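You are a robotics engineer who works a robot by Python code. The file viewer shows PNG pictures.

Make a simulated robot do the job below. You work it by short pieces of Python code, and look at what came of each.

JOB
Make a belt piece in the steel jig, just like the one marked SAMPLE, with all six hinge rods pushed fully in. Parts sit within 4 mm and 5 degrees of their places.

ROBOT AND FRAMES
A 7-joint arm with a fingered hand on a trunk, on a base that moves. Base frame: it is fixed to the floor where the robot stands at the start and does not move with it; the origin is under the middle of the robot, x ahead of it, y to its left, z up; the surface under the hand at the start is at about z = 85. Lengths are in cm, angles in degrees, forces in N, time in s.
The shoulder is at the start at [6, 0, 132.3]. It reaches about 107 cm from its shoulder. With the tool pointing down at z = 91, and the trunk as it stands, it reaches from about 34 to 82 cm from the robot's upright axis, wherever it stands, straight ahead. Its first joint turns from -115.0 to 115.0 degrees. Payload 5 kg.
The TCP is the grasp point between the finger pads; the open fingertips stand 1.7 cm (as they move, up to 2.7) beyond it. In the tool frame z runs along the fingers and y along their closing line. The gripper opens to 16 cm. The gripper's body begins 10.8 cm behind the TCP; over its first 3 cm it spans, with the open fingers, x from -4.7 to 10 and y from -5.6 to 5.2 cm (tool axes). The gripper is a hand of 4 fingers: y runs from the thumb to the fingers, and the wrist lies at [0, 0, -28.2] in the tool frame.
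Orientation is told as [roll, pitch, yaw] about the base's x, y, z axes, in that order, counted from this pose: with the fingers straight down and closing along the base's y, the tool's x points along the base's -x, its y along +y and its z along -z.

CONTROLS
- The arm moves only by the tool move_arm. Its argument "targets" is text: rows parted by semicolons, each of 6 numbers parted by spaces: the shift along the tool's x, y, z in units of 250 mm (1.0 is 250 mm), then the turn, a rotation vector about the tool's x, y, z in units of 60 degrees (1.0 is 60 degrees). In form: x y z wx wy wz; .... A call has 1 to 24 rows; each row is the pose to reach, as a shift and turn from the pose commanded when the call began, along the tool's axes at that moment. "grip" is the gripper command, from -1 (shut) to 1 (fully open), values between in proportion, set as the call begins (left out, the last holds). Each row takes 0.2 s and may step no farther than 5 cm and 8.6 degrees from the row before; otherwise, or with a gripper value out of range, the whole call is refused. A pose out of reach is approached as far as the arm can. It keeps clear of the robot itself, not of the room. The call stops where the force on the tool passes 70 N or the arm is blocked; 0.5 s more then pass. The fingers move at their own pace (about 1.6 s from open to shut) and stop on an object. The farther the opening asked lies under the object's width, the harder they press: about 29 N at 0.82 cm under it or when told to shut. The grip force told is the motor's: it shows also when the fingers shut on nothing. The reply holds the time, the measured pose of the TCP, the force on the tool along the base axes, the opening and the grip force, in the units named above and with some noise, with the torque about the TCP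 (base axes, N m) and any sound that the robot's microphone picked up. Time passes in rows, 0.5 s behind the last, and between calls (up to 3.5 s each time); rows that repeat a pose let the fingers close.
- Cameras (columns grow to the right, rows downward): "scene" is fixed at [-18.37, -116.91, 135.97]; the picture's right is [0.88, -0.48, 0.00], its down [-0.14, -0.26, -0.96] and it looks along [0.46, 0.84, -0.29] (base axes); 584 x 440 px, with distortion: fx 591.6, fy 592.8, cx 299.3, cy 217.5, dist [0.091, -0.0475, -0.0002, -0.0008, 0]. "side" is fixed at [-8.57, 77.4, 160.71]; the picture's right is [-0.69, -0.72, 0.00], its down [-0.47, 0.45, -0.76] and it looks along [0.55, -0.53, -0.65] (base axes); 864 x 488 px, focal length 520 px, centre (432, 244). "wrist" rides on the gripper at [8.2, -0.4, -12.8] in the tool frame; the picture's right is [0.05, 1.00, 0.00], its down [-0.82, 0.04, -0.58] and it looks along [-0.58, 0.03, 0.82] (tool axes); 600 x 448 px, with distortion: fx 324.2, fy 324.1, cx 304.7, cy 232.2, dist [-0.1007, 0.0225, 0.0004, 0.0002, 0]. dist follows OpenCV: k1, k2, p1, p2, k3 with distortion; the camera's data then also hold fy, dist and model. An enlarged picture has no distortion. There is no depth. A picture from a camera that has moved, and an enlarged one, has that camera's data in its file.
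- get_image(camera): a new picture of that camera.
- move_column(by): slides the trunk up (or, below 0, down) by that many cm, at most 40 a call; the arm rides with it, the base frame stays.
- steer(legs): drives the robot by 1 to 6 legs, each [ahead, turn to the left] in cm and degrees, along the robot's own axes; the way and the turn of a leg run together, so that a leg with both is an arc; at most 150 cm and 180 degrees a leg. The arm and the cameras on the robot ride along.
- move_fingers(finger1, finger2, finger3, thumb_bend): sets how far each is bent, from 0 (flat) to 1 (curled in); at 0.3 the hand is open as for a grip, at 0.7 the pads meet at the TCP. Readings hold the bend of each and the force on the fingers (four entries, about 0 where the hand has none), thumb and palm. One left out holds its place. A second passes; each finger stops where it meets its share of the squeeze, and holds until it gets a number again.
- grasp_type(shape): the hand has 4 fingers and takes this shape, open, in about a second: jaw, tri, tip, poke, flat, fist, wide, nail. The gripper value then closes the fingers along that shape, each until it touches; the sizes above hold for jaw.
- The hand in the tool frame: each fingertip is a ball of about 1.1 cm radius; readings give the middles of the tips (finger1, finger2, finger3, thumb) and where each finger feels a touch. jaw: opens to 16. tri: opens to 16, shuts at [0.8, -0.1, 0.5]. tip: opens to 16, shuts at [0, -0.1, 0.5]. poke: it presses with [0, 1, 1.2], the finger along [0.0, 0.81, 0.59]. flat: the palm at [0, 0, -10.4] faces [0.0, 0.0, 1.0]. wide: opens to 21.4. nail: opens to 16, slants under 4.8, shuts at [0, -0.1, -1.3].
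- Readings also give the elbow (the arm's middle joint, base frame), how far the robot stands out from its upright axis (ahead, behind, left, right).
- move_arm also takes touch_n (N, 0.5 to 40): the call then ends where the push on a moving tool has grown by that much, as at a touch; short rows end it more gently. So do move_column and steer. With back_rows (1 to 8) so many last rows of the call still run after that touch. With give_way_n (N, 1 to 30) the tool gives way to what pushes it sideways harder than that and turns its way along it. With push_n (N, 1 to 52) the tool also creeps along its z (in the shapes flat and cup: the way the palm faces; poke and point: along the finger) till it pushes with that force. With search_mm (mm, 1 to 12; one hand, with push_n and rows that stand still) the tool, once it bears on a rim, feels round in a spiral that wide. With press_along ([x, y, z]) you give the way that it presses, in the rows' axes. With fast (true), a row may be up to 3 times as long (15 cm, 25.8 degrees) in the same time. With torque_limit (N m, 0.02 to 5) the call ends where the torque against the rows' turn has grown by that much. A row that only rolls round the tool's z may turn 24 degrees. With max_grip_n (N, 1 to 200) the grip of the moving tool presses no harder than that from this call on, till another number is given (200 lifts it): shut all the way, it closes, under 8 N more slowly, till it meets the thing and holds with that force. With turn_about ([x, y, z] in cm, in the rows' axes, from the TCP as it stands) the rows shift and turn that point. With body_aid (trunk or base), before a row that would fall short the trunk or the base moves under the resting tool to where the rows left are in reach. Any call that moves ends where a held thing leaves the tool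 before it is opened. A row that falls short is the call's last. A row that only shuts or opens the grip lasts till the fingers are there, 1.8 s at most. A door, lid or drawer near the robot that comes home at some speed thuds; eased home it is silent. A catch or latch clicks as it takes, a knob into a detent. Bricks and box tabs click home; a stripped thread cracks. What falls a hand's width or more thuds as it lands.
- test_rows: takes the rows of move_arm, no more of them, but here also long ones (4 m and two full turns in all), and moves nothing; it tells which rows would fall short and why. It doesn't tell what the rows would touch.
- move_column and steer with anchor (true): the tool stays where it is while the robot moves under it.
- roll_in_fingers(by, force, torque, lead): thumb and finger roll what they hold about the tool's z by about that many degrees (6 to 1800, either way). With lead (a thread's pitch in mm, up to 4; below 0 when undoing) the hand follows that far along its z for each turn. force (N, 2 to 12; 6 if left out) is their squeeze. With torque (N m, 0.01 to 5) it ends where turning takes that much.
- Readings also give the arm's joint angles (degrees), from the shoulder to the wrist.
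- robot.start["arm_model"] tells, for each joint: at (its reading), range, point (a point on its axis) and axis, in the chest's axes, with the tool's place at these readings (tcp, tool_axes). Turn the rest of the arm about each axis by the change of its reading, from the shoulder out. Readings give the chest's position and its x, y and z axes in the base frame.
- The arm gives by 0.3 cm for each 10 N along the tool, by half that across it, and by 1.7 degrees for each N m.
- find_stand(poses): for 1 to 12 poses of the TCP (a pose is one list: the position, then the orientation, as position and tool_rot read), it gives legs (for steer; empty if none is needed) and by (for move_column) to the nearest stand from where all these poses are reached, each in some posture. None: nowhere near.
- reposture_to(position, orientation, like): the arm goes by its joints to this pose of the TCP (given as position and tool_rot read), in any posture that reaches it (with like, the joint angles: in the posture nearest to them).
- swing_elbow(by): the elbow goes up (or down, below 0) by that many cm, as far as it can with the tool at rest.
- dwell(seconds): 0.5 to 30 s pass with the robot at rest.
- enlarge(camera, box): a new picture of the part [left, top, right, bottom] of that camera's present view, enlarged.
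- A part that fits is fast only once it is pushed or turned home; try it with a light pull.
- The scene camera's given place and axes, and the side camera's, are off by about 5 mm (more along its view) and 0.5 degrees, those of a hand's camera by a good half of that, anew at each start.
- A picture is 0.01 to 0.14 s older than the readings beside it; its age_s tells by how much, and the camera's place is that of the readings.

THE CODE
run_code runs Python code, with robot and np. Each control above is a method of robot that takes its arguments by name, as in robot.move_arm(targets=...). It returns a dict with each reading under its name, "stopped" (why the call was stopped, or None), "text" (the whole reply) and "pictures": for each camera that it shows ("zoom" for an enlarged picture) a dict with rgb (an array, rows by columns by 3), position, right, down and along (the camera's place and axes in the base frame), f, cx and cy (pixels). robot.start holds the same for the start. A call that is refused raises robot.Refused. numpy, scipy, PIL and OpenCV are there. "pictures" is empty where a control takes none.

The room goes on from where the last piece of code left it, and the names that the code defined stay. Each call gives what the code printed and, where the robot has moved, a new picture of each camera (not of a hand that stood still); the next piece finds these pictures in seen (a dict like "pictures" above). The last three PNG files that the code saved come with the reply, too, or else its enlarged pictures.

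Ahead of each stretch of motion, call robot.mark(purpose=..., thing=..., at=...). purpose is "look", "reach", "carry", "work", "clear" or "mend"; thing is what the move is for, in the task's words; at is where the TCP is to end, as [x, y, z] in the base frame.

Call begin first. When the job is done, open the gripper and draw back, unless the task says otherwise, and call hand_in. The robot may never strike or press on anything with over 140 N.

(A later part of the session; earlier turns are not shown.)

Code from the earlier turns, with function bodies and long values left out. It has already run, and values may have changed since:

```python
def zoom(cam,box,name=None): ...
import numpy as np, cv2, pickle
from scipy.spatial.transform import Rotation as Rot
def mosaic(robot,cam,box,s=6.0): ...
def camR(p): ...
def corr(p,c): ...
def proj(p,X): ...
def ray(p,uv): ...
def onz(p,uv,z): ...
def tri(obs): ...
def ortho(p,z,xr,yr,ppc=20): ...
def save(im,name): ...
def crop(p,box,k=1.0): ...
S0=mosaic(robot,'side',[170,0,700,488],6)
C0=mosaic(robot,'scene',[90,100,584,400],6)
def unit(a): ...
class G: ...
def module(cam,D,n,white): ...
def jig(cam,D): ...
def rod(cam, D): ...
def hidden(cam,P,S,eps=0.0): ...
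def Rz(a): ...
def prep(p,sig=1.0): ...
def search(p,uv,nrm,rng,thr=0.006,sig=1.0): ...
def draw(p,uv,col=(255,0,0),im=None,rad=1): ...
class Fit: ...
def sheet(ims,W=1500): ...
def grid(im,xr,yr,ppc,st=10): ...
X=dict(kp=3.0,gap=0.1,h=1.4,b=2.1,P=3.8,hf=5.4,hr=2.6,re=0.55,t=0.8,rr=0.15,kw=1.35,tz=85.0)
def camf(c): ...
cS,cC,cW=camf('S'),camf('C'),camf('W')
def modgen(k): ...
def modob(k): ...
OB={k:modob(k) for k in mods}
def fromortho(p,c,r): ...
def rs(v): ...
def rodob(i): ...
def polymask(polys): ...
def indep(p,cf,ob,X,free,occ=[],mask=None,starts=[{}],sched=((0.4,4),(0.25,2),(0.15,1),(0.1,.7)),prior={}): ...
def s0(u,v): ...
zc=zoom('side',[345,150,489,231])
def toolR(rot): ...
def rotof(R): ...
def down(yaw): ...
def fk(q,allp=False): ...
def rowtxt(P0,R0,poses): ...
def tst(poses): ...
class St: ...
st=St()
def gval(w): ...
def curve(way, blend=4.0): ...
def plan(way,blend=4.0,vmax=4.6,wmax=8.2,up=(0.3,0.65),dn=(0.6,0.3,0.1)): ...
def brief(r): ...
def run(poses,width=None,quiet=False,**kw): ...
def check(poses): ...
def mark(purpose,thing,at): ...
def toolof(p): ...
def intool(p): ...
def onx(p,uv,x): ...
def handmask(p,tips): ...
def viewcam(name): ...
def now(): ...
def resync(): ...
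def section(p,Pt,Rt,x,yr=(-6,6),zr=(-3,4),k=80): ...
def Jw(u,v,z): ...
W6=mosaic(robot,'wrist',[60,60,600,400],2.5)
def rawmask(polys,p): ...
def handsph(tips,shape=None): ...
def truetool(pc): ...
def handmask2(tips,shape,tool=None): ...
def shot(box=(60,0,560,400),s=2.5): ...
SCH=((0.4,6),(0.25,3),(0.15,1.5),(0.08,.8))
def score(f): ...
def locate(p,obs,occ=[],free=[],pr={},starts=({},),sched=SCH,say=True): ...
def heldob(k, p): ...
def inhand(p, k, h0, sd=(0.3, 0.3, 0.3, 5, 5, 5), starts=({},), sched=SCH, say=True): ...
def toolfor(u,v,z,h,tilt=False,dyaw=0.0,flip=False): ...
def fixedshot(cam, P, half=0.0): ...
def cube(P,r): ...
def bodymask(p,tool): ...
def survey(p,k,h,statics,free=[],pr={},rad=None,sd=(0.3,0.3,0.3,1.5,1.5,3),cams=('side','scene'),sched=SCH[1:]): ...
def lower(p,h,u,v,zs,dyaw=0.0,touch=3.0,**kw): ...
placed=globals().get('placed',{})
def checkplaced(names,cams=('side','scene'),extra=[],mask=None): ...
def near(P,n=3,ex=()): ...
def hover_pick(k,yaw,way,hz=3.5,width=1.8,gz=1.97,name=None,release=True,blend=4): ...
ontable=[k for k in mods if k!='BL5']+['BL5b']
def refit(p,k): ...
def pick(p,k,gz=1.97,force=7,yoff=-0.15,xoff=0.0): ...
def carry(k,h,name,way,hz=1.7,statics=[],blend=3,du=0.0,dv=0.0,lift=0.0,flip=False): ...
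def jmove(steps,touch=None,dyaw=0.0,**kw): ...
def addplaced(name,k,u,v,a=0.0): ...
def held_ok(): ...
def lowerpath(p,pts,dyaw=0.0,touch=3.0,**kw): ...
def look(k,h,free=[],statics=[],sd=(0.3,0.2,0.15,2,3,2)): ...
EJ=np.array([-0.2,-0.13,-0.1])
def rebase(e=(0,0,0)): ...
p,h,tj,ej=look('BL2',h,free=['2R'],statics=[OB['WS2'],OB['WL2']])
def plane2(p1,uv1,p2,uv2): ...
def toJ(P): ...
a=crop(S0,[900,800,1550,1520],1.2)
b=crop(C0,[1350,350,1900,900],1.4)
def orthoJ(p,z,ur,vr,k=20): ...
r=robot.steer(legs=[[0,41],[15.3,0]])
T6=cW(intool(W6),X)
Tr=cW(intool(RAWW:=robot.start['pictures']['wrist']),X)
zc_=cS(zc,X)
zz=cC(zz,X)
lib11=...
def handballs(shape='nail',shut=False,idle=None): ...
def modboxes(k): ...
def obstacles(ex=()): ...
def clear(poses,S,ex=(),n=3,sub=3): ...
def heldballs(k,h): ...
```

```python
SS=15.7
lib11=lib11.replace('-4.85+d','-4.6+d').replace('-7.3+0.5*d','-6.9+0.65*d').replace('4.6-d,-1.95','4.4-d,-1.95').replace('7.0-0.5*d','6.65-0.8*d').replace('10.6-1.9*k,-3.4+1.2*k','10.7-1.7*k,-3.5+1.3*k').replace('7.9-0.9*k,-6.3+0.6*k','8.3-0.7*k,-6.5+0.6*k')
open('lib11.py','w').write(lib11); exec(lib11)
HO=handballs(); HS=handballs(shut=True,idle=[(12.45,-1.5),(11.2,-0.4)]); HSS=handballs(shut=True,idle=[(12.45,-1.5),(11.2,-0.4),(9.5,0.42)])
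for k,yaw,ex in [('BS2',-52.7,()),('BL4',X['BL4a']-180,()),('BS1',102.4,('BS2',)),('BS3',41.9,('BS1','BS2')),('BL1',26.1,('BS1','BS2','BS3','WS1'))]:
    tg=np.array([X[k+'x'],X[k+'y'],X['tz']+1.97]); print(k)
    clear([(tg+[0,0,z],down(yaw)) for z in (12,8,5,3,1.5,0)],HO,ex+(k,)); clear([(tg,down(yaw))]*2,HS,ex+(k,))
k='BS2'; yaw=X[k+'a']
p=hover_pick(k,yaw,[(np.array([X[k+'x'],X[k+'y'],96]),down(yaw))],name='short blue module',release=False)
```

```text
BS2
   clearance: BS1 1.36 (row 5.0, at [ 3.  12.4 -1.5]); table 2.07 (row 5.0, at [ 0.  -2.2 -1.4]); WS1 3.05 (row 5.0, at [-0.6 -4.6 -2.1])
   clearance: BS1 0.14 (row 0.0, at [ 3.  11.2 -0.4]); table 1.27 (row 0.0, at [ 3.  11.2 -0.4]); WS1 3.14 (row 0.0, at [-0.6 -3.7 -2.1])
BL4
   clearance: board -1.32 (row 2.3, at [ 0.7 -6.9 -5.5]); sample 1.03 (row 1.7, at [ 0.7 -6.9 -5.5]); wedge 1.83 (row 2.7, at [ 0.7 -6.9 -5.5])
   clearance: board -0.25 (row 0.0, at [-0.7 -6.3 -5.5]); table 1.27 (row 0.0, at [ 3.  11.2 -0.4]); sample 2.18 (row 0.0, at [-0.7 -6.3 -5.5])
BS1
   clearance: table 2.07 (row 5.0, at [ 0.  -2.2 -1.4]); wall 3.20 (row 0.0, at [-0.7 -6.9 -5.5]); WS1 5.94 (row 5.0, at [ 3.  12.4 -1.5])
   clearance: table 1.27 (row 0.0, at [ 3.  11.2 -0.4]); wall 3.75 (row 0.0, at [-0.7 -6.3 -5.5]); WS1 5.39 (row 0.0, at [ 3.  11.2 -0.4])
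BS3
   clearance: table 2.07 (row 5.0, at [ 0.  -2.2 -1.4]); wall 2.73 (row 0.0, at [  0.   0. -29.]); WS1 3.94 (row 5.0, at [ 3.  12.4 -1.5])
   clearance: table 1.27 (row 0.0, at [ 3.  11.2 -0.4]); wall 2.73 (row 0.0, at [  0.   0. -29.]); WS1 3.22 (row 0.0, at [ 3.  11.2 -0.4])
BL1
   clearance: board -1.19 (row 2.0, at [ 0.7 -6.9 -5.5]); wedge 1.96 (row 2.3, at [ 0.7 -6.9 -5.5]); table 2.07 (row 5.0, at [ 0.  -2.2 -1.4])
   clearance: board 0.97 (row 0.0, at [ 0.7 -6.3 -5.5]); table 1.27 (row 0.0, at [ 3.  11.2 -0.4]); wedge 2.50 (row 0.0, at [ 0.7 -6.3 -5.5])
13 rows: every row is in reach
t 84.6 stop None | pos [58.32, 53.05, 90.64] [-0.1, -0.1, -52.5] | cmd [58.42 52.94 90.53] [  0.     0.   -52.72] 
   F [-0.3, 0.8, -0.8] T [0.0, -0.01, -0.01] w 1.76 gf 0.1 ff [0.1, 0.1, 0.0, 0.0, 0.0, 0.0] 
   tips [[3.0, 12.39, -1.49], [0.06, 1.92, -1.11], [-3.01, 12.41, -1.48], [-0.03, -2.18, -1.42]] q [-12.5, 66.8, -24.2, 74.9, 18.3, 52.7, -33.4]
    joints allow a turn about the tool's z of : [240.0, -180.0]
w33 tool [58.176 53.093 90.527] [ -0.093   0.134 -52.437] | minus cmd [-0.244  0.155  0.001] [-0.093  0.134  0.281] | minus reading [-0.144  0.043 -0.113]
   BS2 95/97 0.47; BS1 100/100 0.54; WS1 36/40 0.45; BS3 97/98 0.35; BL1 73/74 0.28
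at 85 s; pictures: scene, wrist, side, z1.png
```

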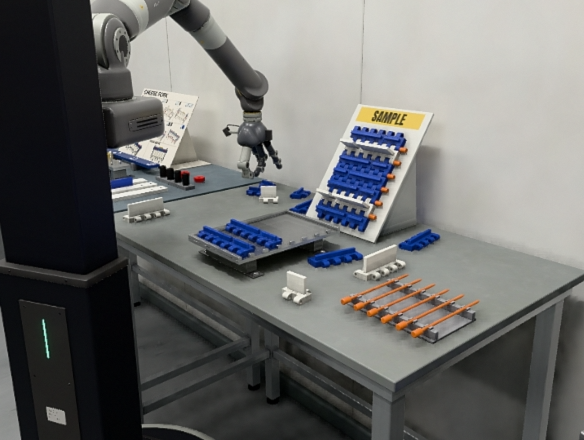

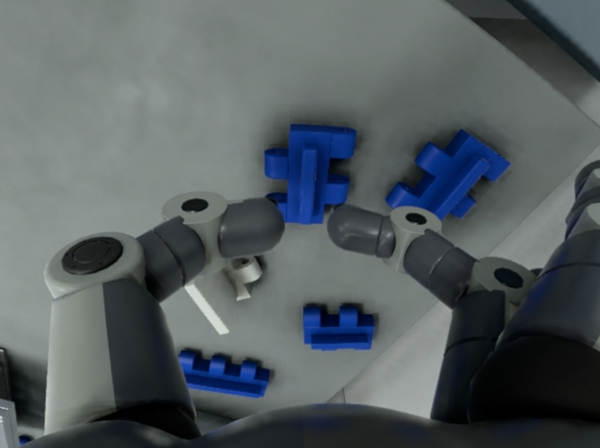

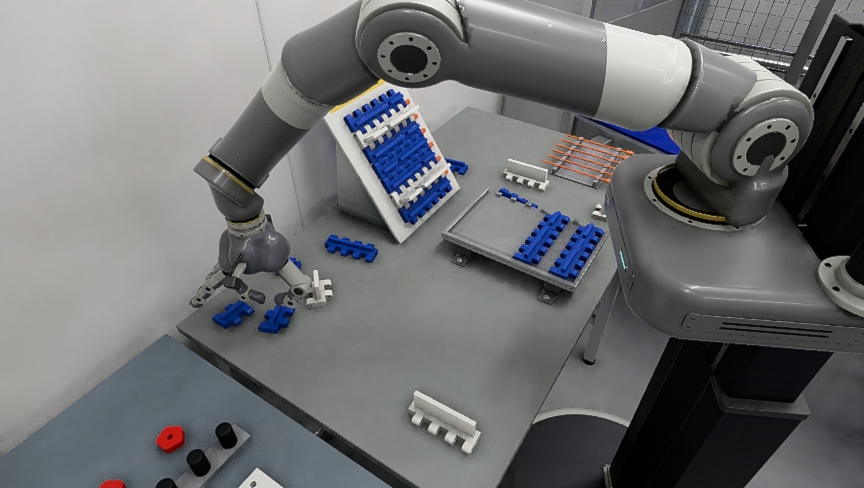

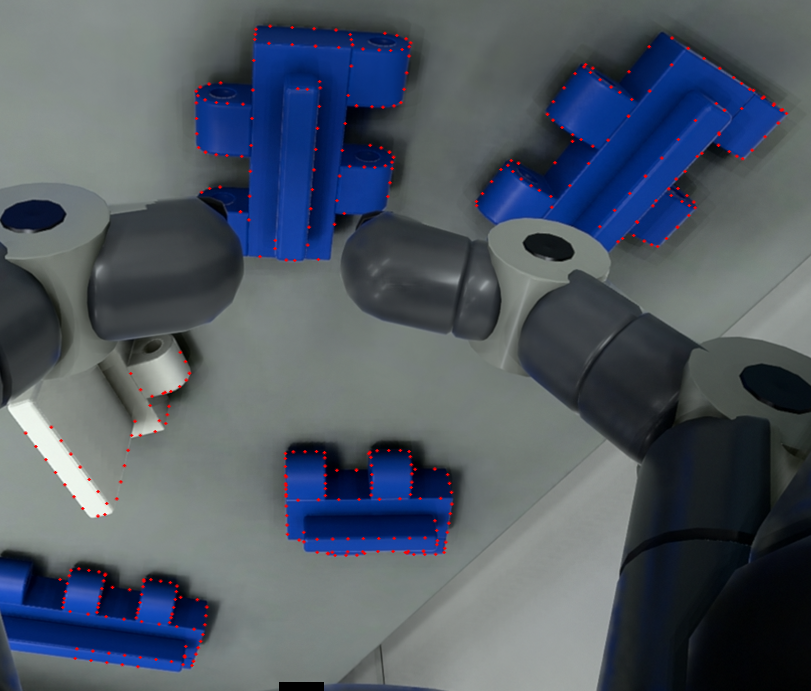

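```python
h=pick(p,'BS2',xoff=0.25)
if held_ok() and -2.12<h[2]<-1.85:
    rebase(EJ)
    p,h=carry('BS2',h,'3L',[(st.P+[0,0,10.5],st.R),None],statics=[OB['WS2'],OB['WL2']],blend=[4,3],hz=1.65,du=0.0,dv=0.1)
```

```text
w33 tool [58.176 53.084 90.53 ] [ -0.093   0.149 -52.419] | minus cmd [-0.244  0.146  0.005] [-0.093  0.149  0.3  ] | minus reading [-0.144  0.034 -0.11 ]
   BS2 96/97 0.39; BS1 99/100 0.53; WS1 36/40 0.58; BS3 98/98 0.38; BL1 73/74 0.28
t 87.5 stop None | pos [58.55, 53.04, 87.01] [0.1, -0.4, -53.0] | cmd [58.39 53.21 87.03] [  0.    0.  -52.7] 
   F [-0.9, 0.2, 1.5] T [-0.02, 0.02, 0.02] w 0.0 gf 7.1 ff [0.1, 6.1, 0.0, 0.0, 6.2, 0.0] 
   tips [[3.01, 11.41, -0.71], [0.01, 0.88, -1.11], [-3.01, 11.42, -0.69], [-0.05, -1.4, -1.28]] q [-11.8, 70.9, -23.5, 72.2, 19.3, 50.5, -31.9]
    mean force : [0.03, -0.01, 0.6]
    touch : [None, [0.03, 0.2, -0.26], None, [-0.11, -0.56, -0.21]]
    joints allow a turn about the tool's z of : [230.0, -180.0]
w34 in hand [ 0.083 -0.17  -1.911  0.362  0.248  0.053] sd [0.033 0.024 0.051 0.658 0.631 0.381] 62 / 62 0.57 px
20 rows: every row is in reach
t 91.9 stop None | pos [37.46, 9.58, 93.59] [-0.3, 0.4, -77.2] | cmd [37.23  9.57 93.56] [  0.     0.   -77.31] 
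   F [0.2, -0.2, 0.4] T [0.02, -0.03, -0.04] w 0.0 gf 6.8 ff [0.1, 6.5, 0.0, 0.0, 6.4, 0.0] 
   tips [[2.97, 9.48, 0.27], [0.01, 0.88, -1.11], [-3.01, 9.41, 0.38], [-0.05, -1.4, -1.28]] q [42.6, 36.8, -4.3, 141.1, 47.1, 4.4, -68.6]
    touch : [None, [0.0, 0.22, -0.16], None, [0.01, -0.59, -0.17]]
    joints allow a turn about the tool's z of : [280.0, -220.0]
w35 tool [37.325  9.574 93.571] [ -0.218   0.5   -77.211] | minus cmd [ 0.092 -0.001  0.013] [-0.218  0.5    0.096] | minus reading [-0.135 -0.006 -0.019]
   J 196/204 0.59; 0L 110/111 0.55; 2R 120/122 0.46; 2L 110/110 0.59; WS2 27/33 0.44; WL2 63/66 0.58
w35 in hand [ 0.095 -0.165 -1.948  0.448  0.329 -0.307] sd [0.043 0.034 0.061 0.802 0.845 0.588] 62 / 62 0.51 px
w35 tool [37.324  9.574 93.571] [ -0.215   0.501 -77.211] minus cmd [ 0.091 -0.001  0.013] minus reading [-0.136 -0.006 -0.019]
   in hand [ 0.086 -0.161 -1.949  0.565  0.525 -0.287] 
   in jig [-5.994  0.191  1.626] [ 0.348  1.025 -0.245]
   w35 held 62/62 0.48; w35 J 196/204 0.62; w35 0L 110/111 0.58; w35 2R 120/122 0.44; w35 2L 111/111 0.62; w35 WS2 27/33 0.45; w35 WL2 63/66 0.59; side held 69/70 0.56; scene held 79/79 0.72
at 92 s; pictures: scene, wrist, side, z1.png
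```

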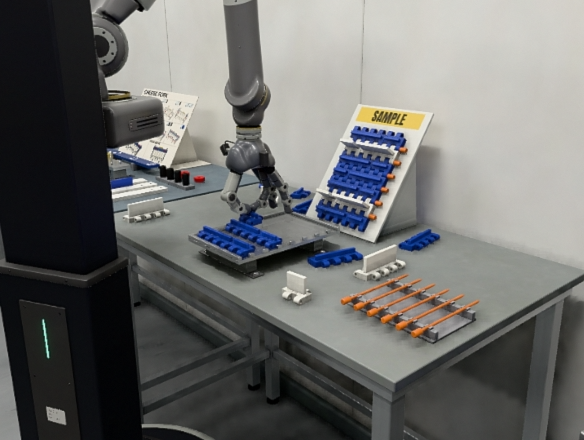

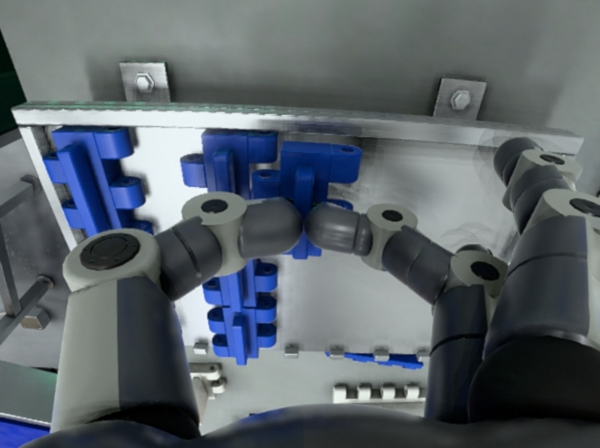

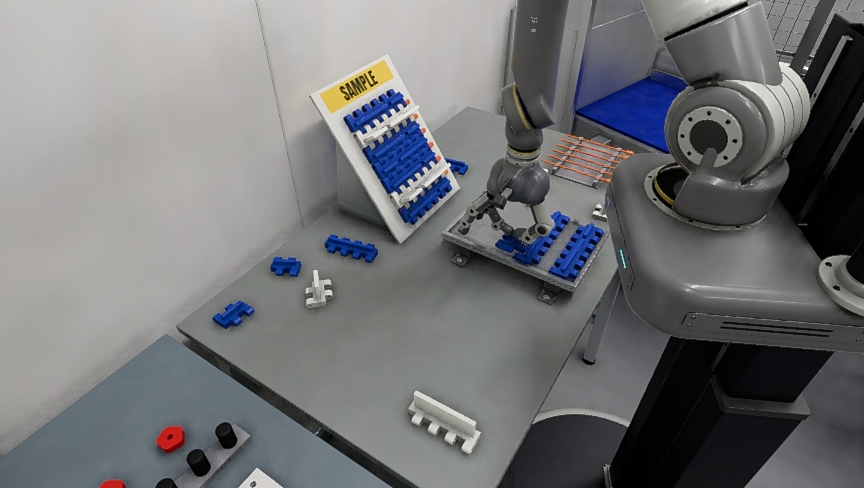

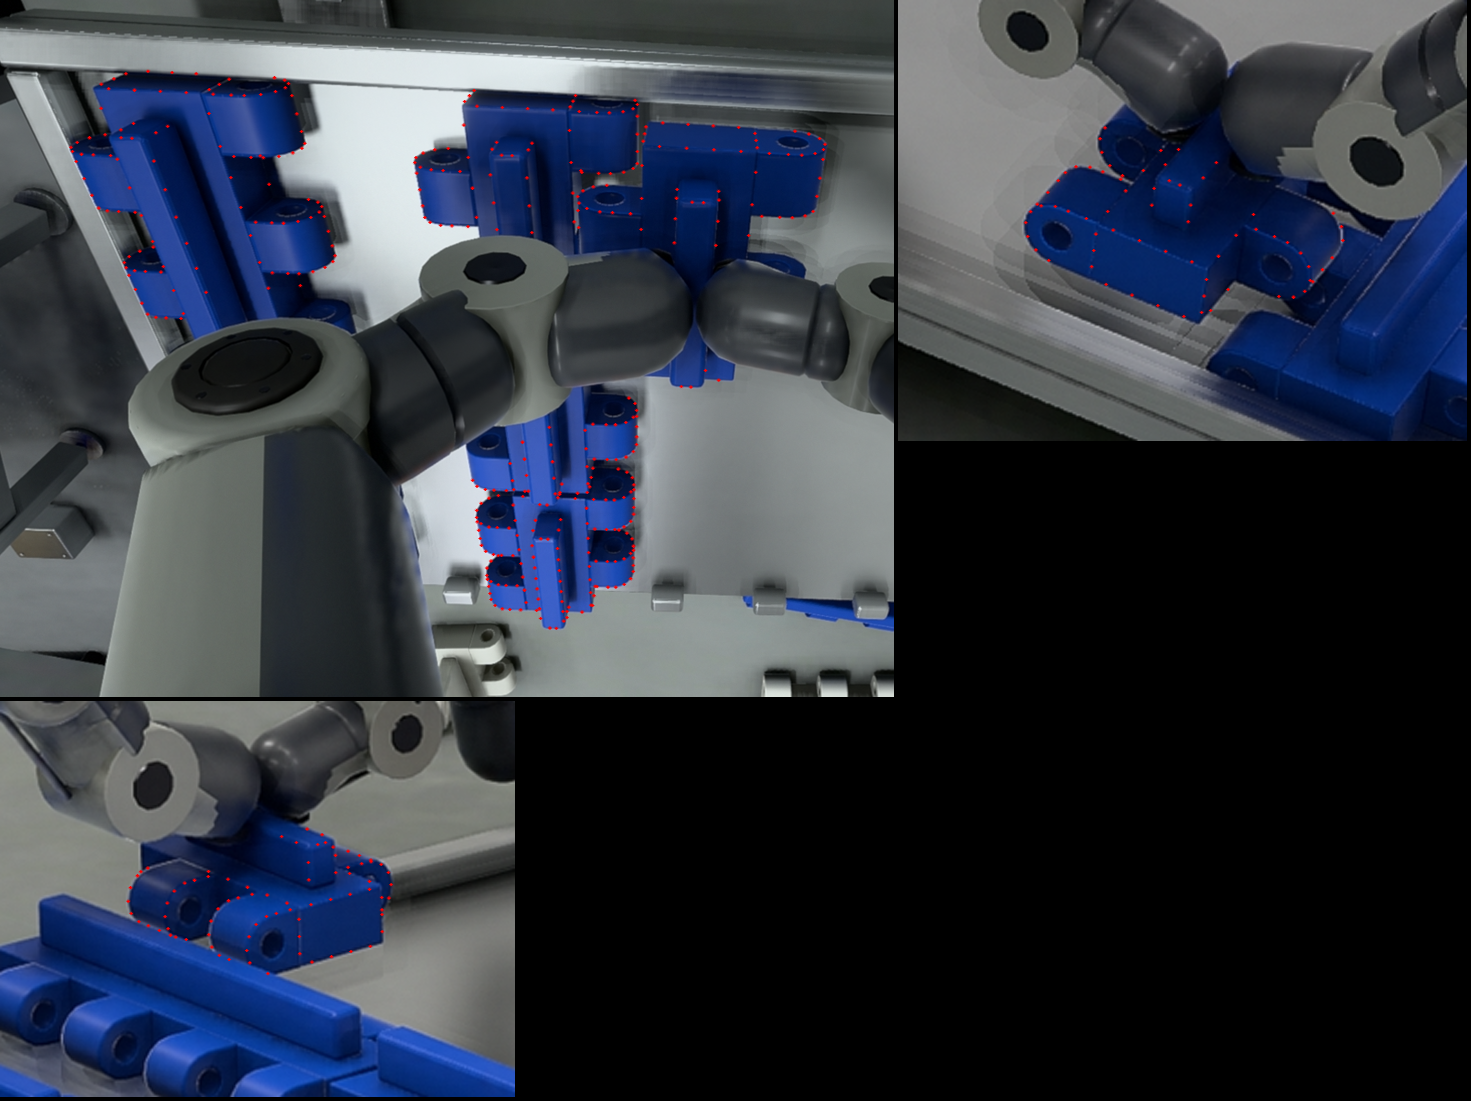

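```python
u=-6.03
lowerpath(p,[(u,0.19,1.45),(u,0.19,1.2),(u,0.17,0.9),(u,0.1,0.55),(u,0.04,0.25),(u,0.03,0.12),(u,0.03,0.09)],dyaw=0.0)
p,h,tj,ej=look('BS2',h,free=['2L'],statics=[OB['WS2'],OB['WL2']])
```

```text
t 93.6 stop stopped in row 6: the force on the tool changed by as much as was asked; the commanded pose now lies on the row's line, as far along as the tool got | pos [37.45, 9.89, 92.55] [-0.2, 0.4, -77.2] | cmd [37.45  9.89 92.55] [ -0.2   0.4 -77.2] 
   F [1.4, -0.7, 0.3] T [0.01, -0.02, 0.03] w 0.0 gf 7.6 ff [0.0, 7.3, 0.1, 0.0, 6.8, 0.0] 
   tips [[2.97, 9.48, 0.27], [0.01, 0.88, -1.11], [-3.01, 9.41, 0.38], [-0.05, -1.4, -1.28]] q [45.7, 38.7, -1.2, 140.8, 47.7, 1.5, -68.4]
    touch : [None, [0.01, 0.2, -0.21], None, [0.37, -0.65, -0.2]]
    joints allow a turn about the tool's z of : [280.0, -310.0]
    stopped in row 6 : the force on the tool changed by as much as was asked; the commanded pose now lies on the row's line, as far along as the tool got
w36 tool [37.243  9.605 92.511] [ -0.146   0.521 -77.229] minus cmd [-0.207 -0.285 -0.039] minus reading [-0.207 -0.285 -0.039]
   in hand [-0.019 -0.147 -1.9    0.321  3.106  0.595] 
   in jig [-6.147  0.134  0.615] [0.18  3.628 0.613]
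   w36 held 58/60 1.06; w36 J 186/189 0.56; w36 0L 91/93 0.63; w36 2R 118/121 0.49; w36 2L 119/119 0.66; w36 WS2 18/22 0.73; w36 WL2 20/27 0.64; side held 71/73 0.51; side 2L 110/111 0.52; scene held 35/52 1.17; scene 2L 148/153 0.60
    2L du -0.079 dv 0.048 yaw 0.51
at 94 s; pictures: scene, wrist, side, z1.png
```

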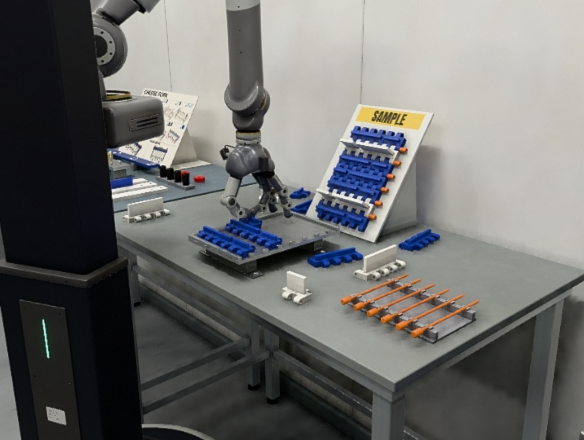

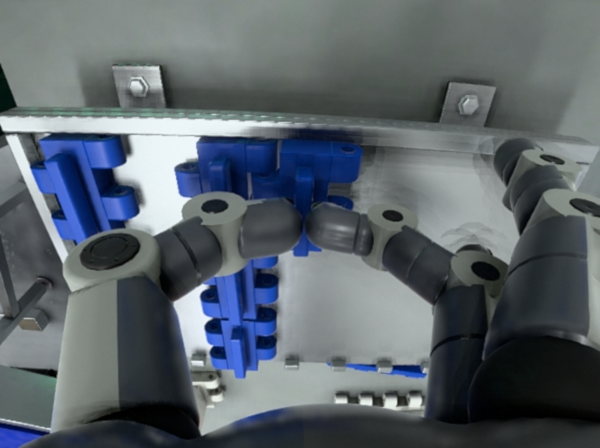

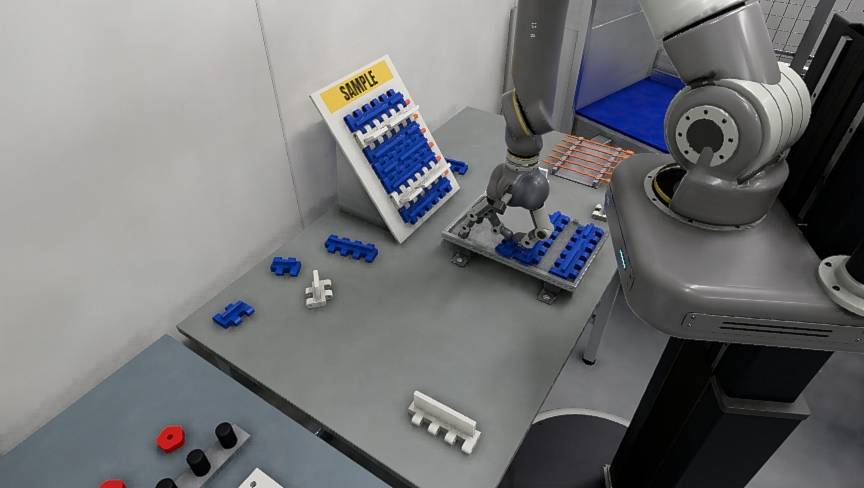

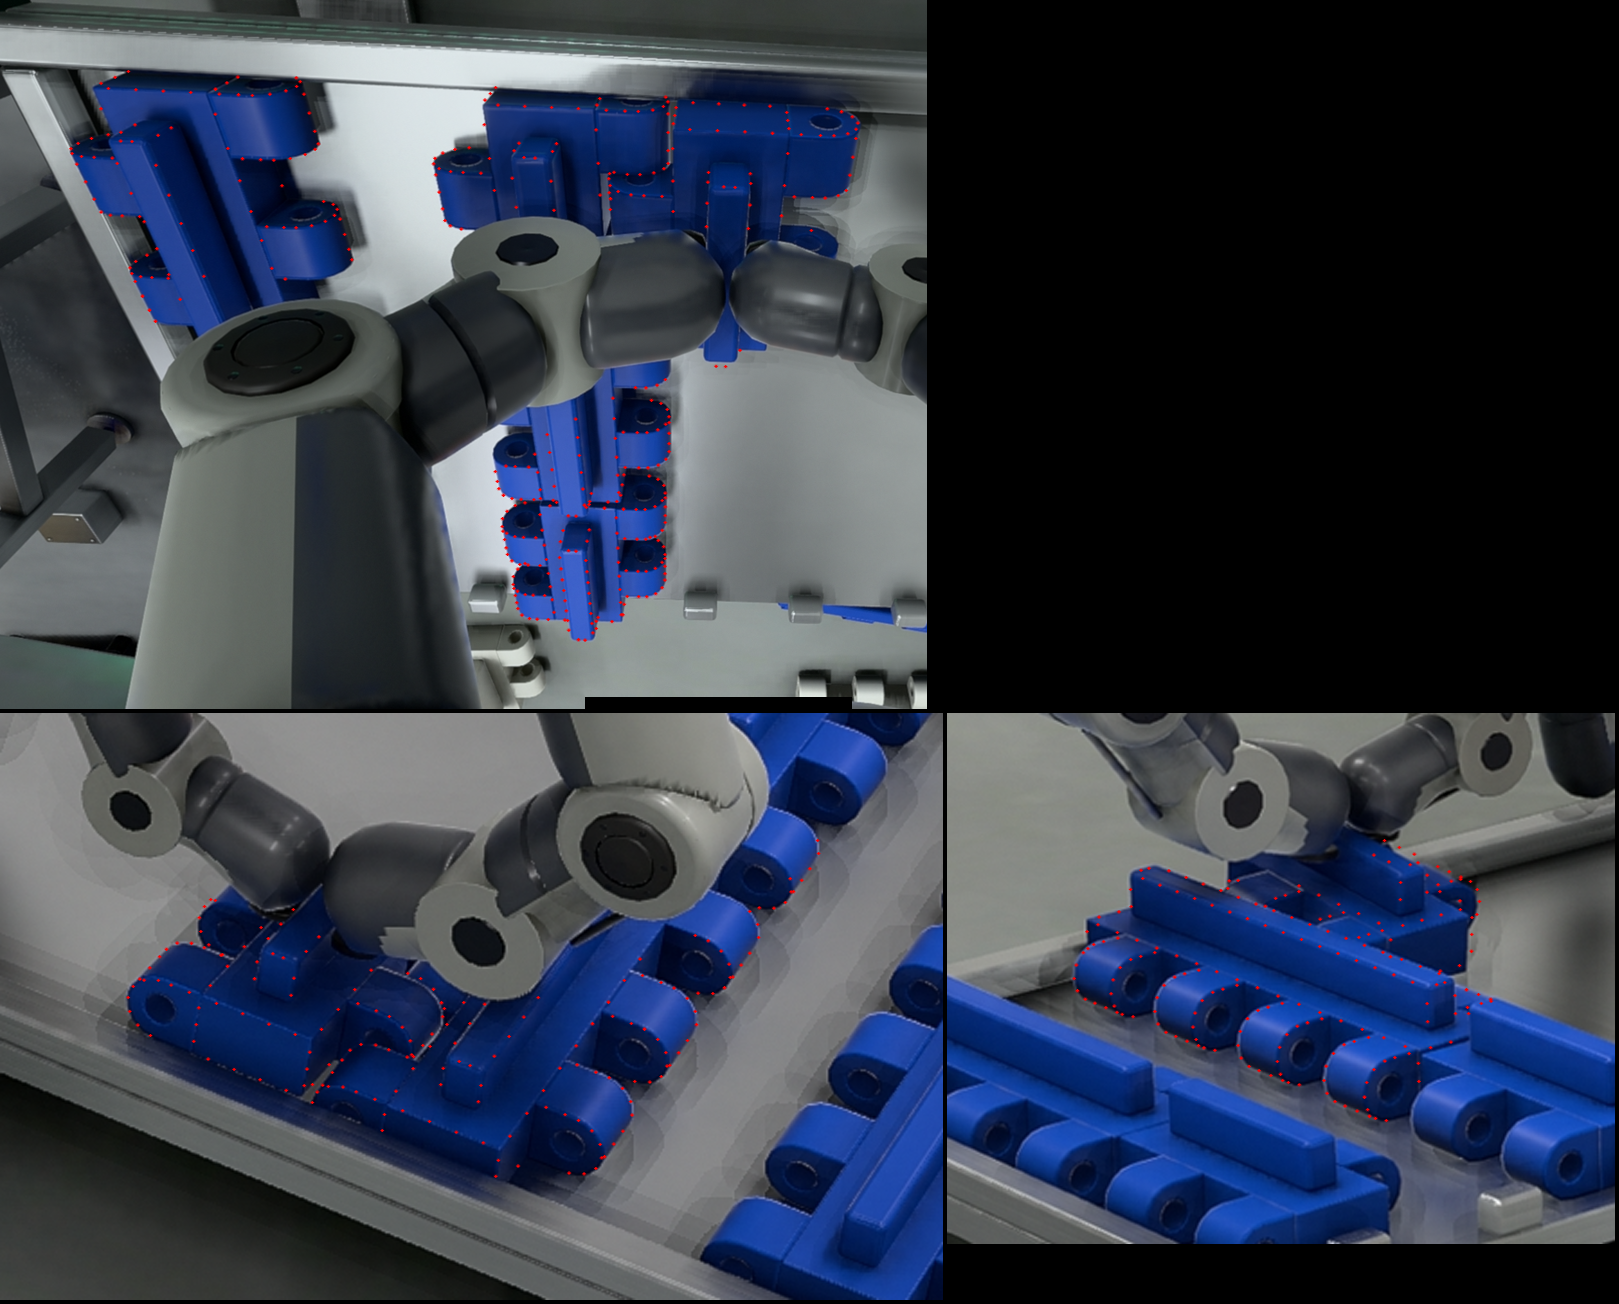

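```python
st.P,st.R=p['tool']; mark('mend',st.thing,st.P+[0,0,-0.55])
jmove([(0.2,0,0.02),(0.22,-0.02,-0.12),(0.2,-0.05,-0.28),(0.13,-0.08,-0.43),(0.09,-0.09,-0.53)],touch=4,dyaw=-0.1)
p,h,tj,ej=look('BS2',[0.03,-0.15,-1.9,0.3,1.5,0],free=['2L'],statics=[OB['WS2'],OB['WL2']])
```

```text
t 94.8 stop stopped in row 3: the force on the tool changed by as much as was asked; the commanded pose now lies on the row's line, as far along as the tool got | pos [37.29, 9.56, 92.42] [-0.3, 0.4, -77.2] | cmd [37.29  9.56 92.42] [ -0.3   0.4 -77.2] 
   F [-0.2, 0.2, 0.3] T [0.01, 0.03, -0.02] w 0.0 gf 7.3 ff [0.1, 7.2, 0.1, 0.1, 6.7, 0.0] 
   tips [[2.97, 9.48, 0.27], [0.01, 0.88, -1.11], [-3.01, 9.41, 0.38], [-0.05, -1.4, -1.28]] q [46.2, 38.8, -1.0, 140.7, 47.5, 1.4, -68.4]
    touch : [None, [0.07, 0.24, -0.19], None, [0.11, -0.61, -0.19]]
    joints allow a turn about the tool's z of : [280.0, -230.0]
    stopped in row 3 : the force on the tool changed by as much as was asked; the commanded pose now lies on the row's line, as far along as the tool got
w37 tool [37.186  9.47  92.417] [ -0.25    0.459 -77.228] minus cmd [-0.104 -0.09  -0.003] minus reading [-0.104 -0.09  -0.003]
   in hand [-0.087 -0.188 -1.929  0.123  4.39  -0.366] 
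   in jig [-6.094  0.005  0.492] [-0.13   4.847 -0.359]
   w37 held 56/57 0.72; w37 J 186/192 0.62; w37 0L 92/94 0.68; w37 2R 118/120 0.52; w37 2L 118/118 0.61; w37 WS2 19/23 0.57; w37 WL2 22/26 1.22; side held 66/69 0.58; side 2L 93/95 0.56; scene held 39/48 0.89; scene 2L 145/150 0.50
    2L du -0.076 dv 0.050 yaw 0.51
at 95 s; pictures: scene, wrist, side, z1.png
```

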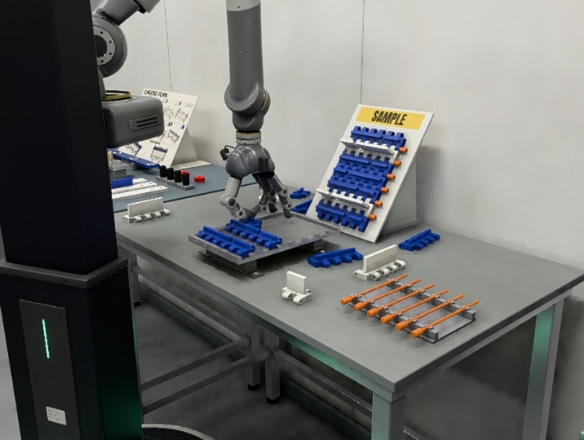

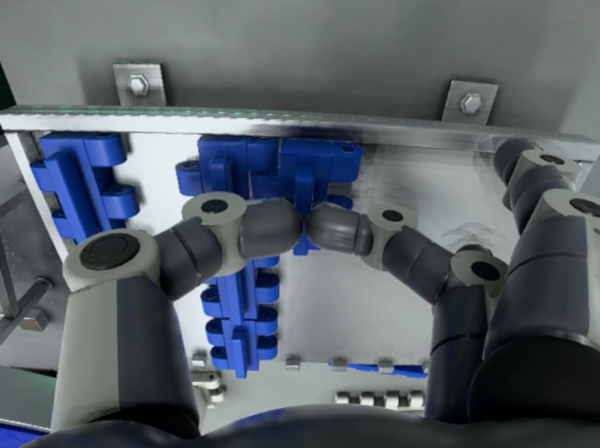

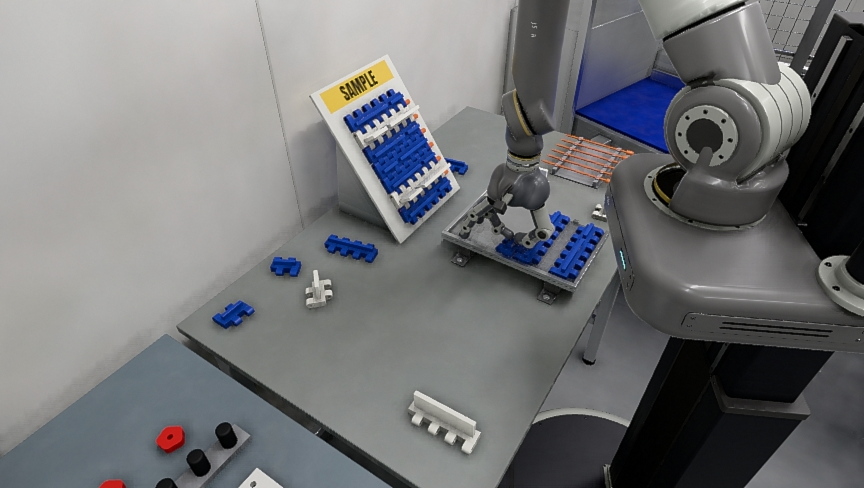

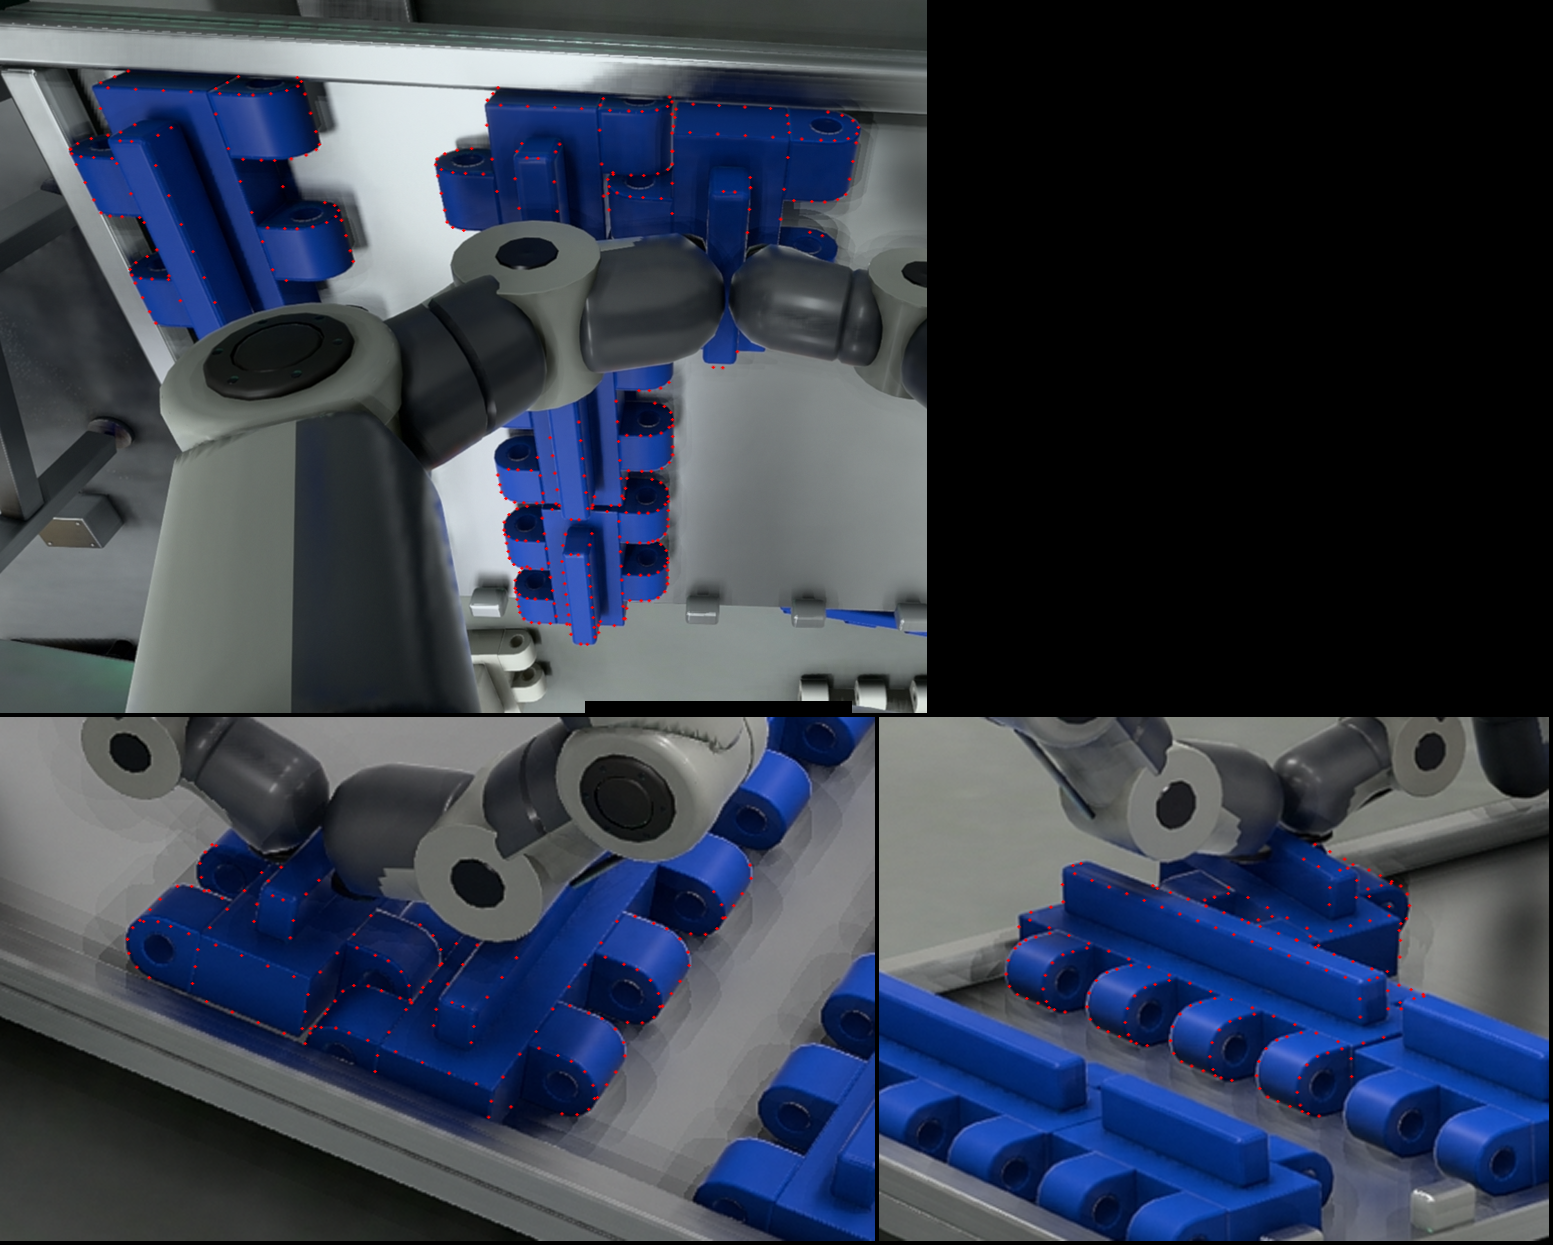

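```python
h=inhand(p,'BS2',[-0.2,-0.17,-1.9,0.1,8,0],sd=(0.3,0.2,0.15,2,4,2),starts=({},{4:1.5,0:-0.05},{4:-1.5}))
h,tj,ej=survey(p,'BS2',h,[OB['J']]+[OB[n] for n in placed],sd=(0.3,0.3,0.3,1.5,3,2),sched=SCH[1:])
Rm=Rot.from_euler('xyz',ej,degrees=True).as_matrix()
for c in [(2.95,1.12,0),(2.95,-1.9,0),(-2.95,1.9,0),(-2.95,-1.12,0)]: print(c,tj+Rm@c)
Z=zoom('wrist',[215,95,375,215]); save(cv2.resize(Z['rgb'],None,fx=2,fy=2,interpolation=cv2.INTER_CUBIC),'z2.png')
```

```text
w37 in hand [-0.221 -0.204 -1.895 -0.575  8.674  0.266] sd [0.056 0.043 0.077 0.976 0.987 0.748] 57 / 59 0.65 px
w37 tool [37.186  9.47  92.415] [ -0.256   0.458 -77.228] minus cmd [-0.104 -0.09  -0.005] minus reading [-0.104 -0.09  -0.005]
   in hand [-0.19  -0.189 -1.928 -0.343  8.205  0.359] 
   in jig [-6.196  0.003  0.492] [-0.599  8.665  0.349]
   w37 held 57/57 0.74; w37 J 187/193 0.65; w37 0L 92/94 0.68; w37 2R 118/119 0.51; w37 2L 118/118 0.59; side held 65/66 0.58; scene held 43/43 0.59
(2.95, 1.12, 0) [-3.289  1.141  0.036]
(2.95, -1.9, 0) [-3.266 -1.879  0.068]
(-2.95, 1.9, 0) [-9.127  1.885  0.917]
(-2.95, -1.12, 0) [-9.104 -1.134  0.948]
at 95 s; pictures: z1.png, z2.png
```

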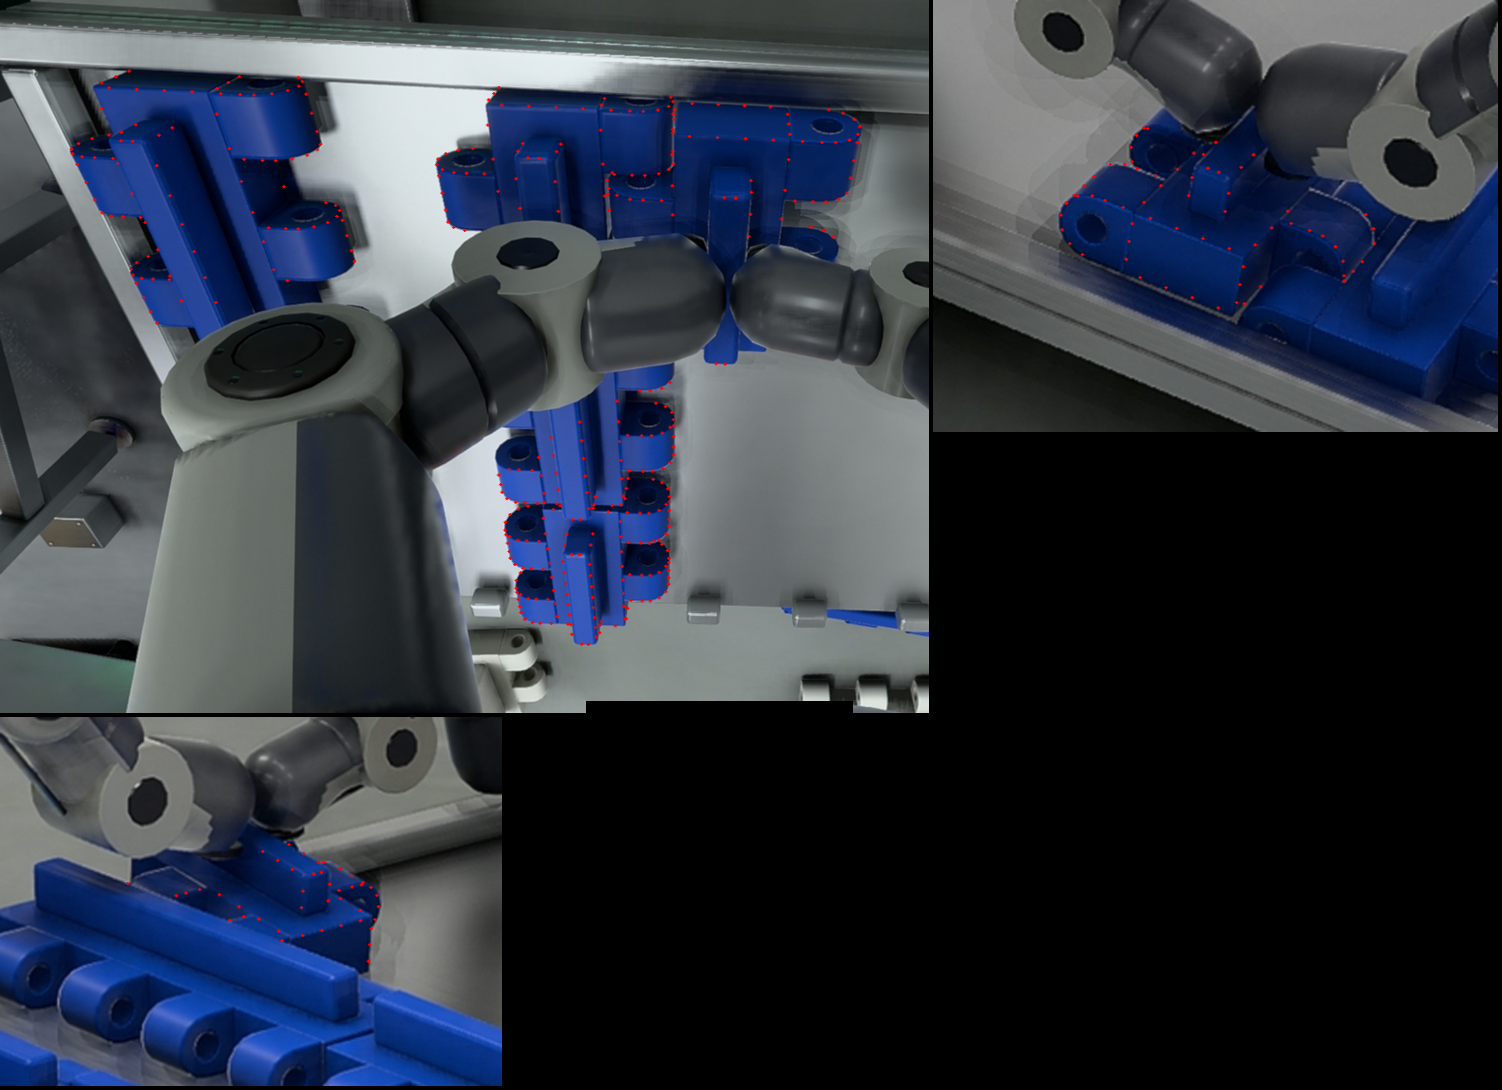

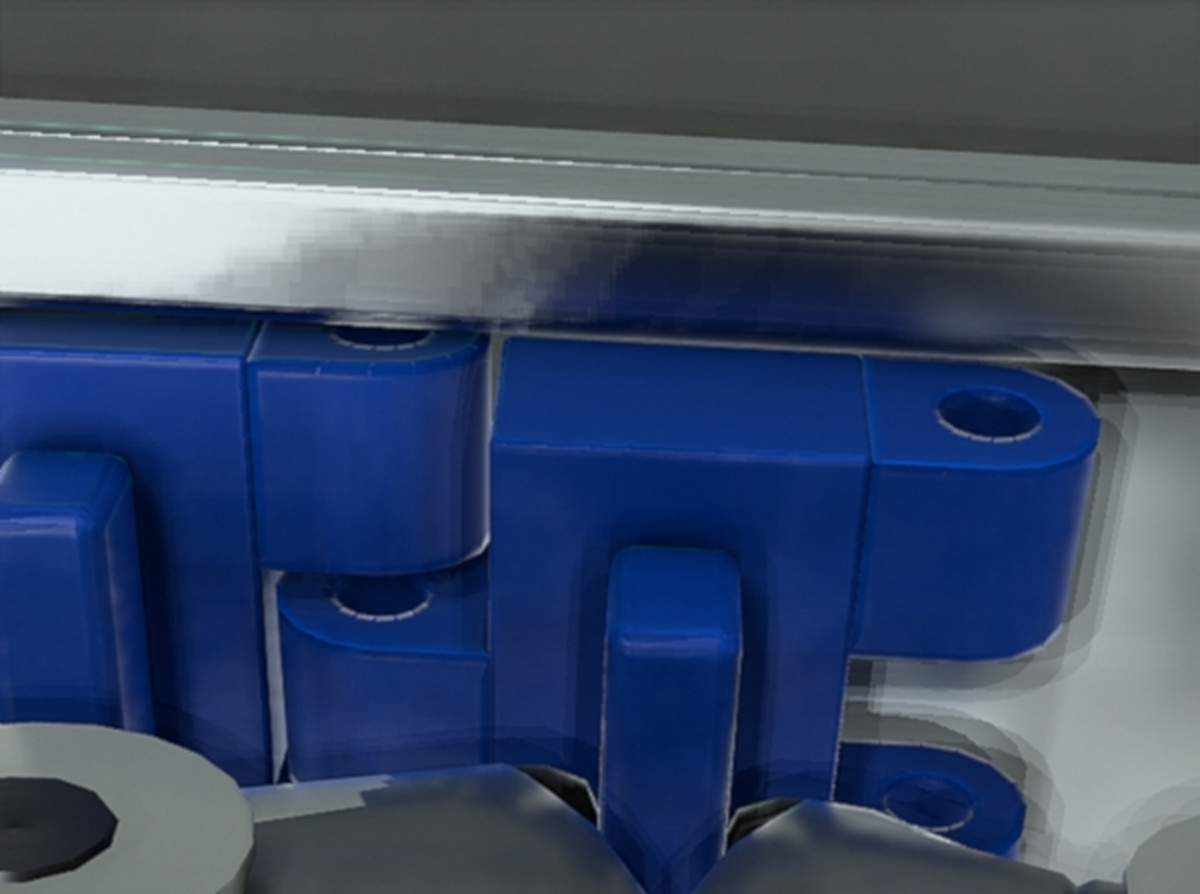

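```python
r=robot.move_fingers(finger1=0.0,finger3=0.0); st.r=r; brief(r); print(r['bend'])
p=shot((0,0,600,400)); h=inhand(p,'BS2',h,sd=(0.3,0.2,0.15,2,4,2),starts=({},{4:-4,0:0.13},{4:-8,0:0.25}))
h,tj,ej=survey(p,'BS2',h,[OB['J']]+[OB[n] for n in placed],sd=(0.3,0.3,0.3,1.5,3,2),sched=SCH)
```

```text
t 95.8 stop None | pos [37.3, 9.56, 92.42] [-0.3, 0.4, -77.2] | cmd [37.29  9.56 92.42] [ -0.3   0.4 -77.2] 
   F [0.0, 0.3, 0.0] T [0.0, 0.01, 0.0] w 10.97 gf 6.6 ff [0.0, 6.9, 0.1, 0.1, 6.8, 0.0] 
   tips [[2.95, 10.67, -0.35], [0.01, 0.88, -1.11], [-2.95, 10.57, -0.21], [-0.05, -1.4, -1.28]] q [46.2, 38.8, -1.0, 140.7, 47.5, 1.4, -68.4]
    mean force : [0.1, -0.05, 0.44]
    touch : [None, [0.12, 0.16, -0.18], None, [0.09, -0.6, -0.17]]
[0.18, 0.75, 0.18, 0.85]
w38 in hand [-0.215 -0.197 -1.909 -0.562  8.819  0.476] sd [0.056 0.043 0.077 0.983 0.995 0.758] 58 / 59 0.66 px
w38 tool [37.191  9.46  92.408] [ -0.273   0.441 -77.241] minus cmd [-0.099 -0.1   -0.012] minus reading [-0.109 -0.1   -0.012]
   in hand [-0.196 -0.19  -1.925 -0.348  8.33   0.421] 
   in jig [-6.191  0.004  0.488] [-0.621  8.772  0.395]
   w38 held 57/57 0.72; w38 J 182/189 0.65; w38 0L 105/117 0.68; w38 2R 90/92 0.65; w38 2L 106/107 0.61; side held 62/63 0.53; scene held 43/43 0.51
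at 96 s; pictures: scene, wrist, side, z1.png
```

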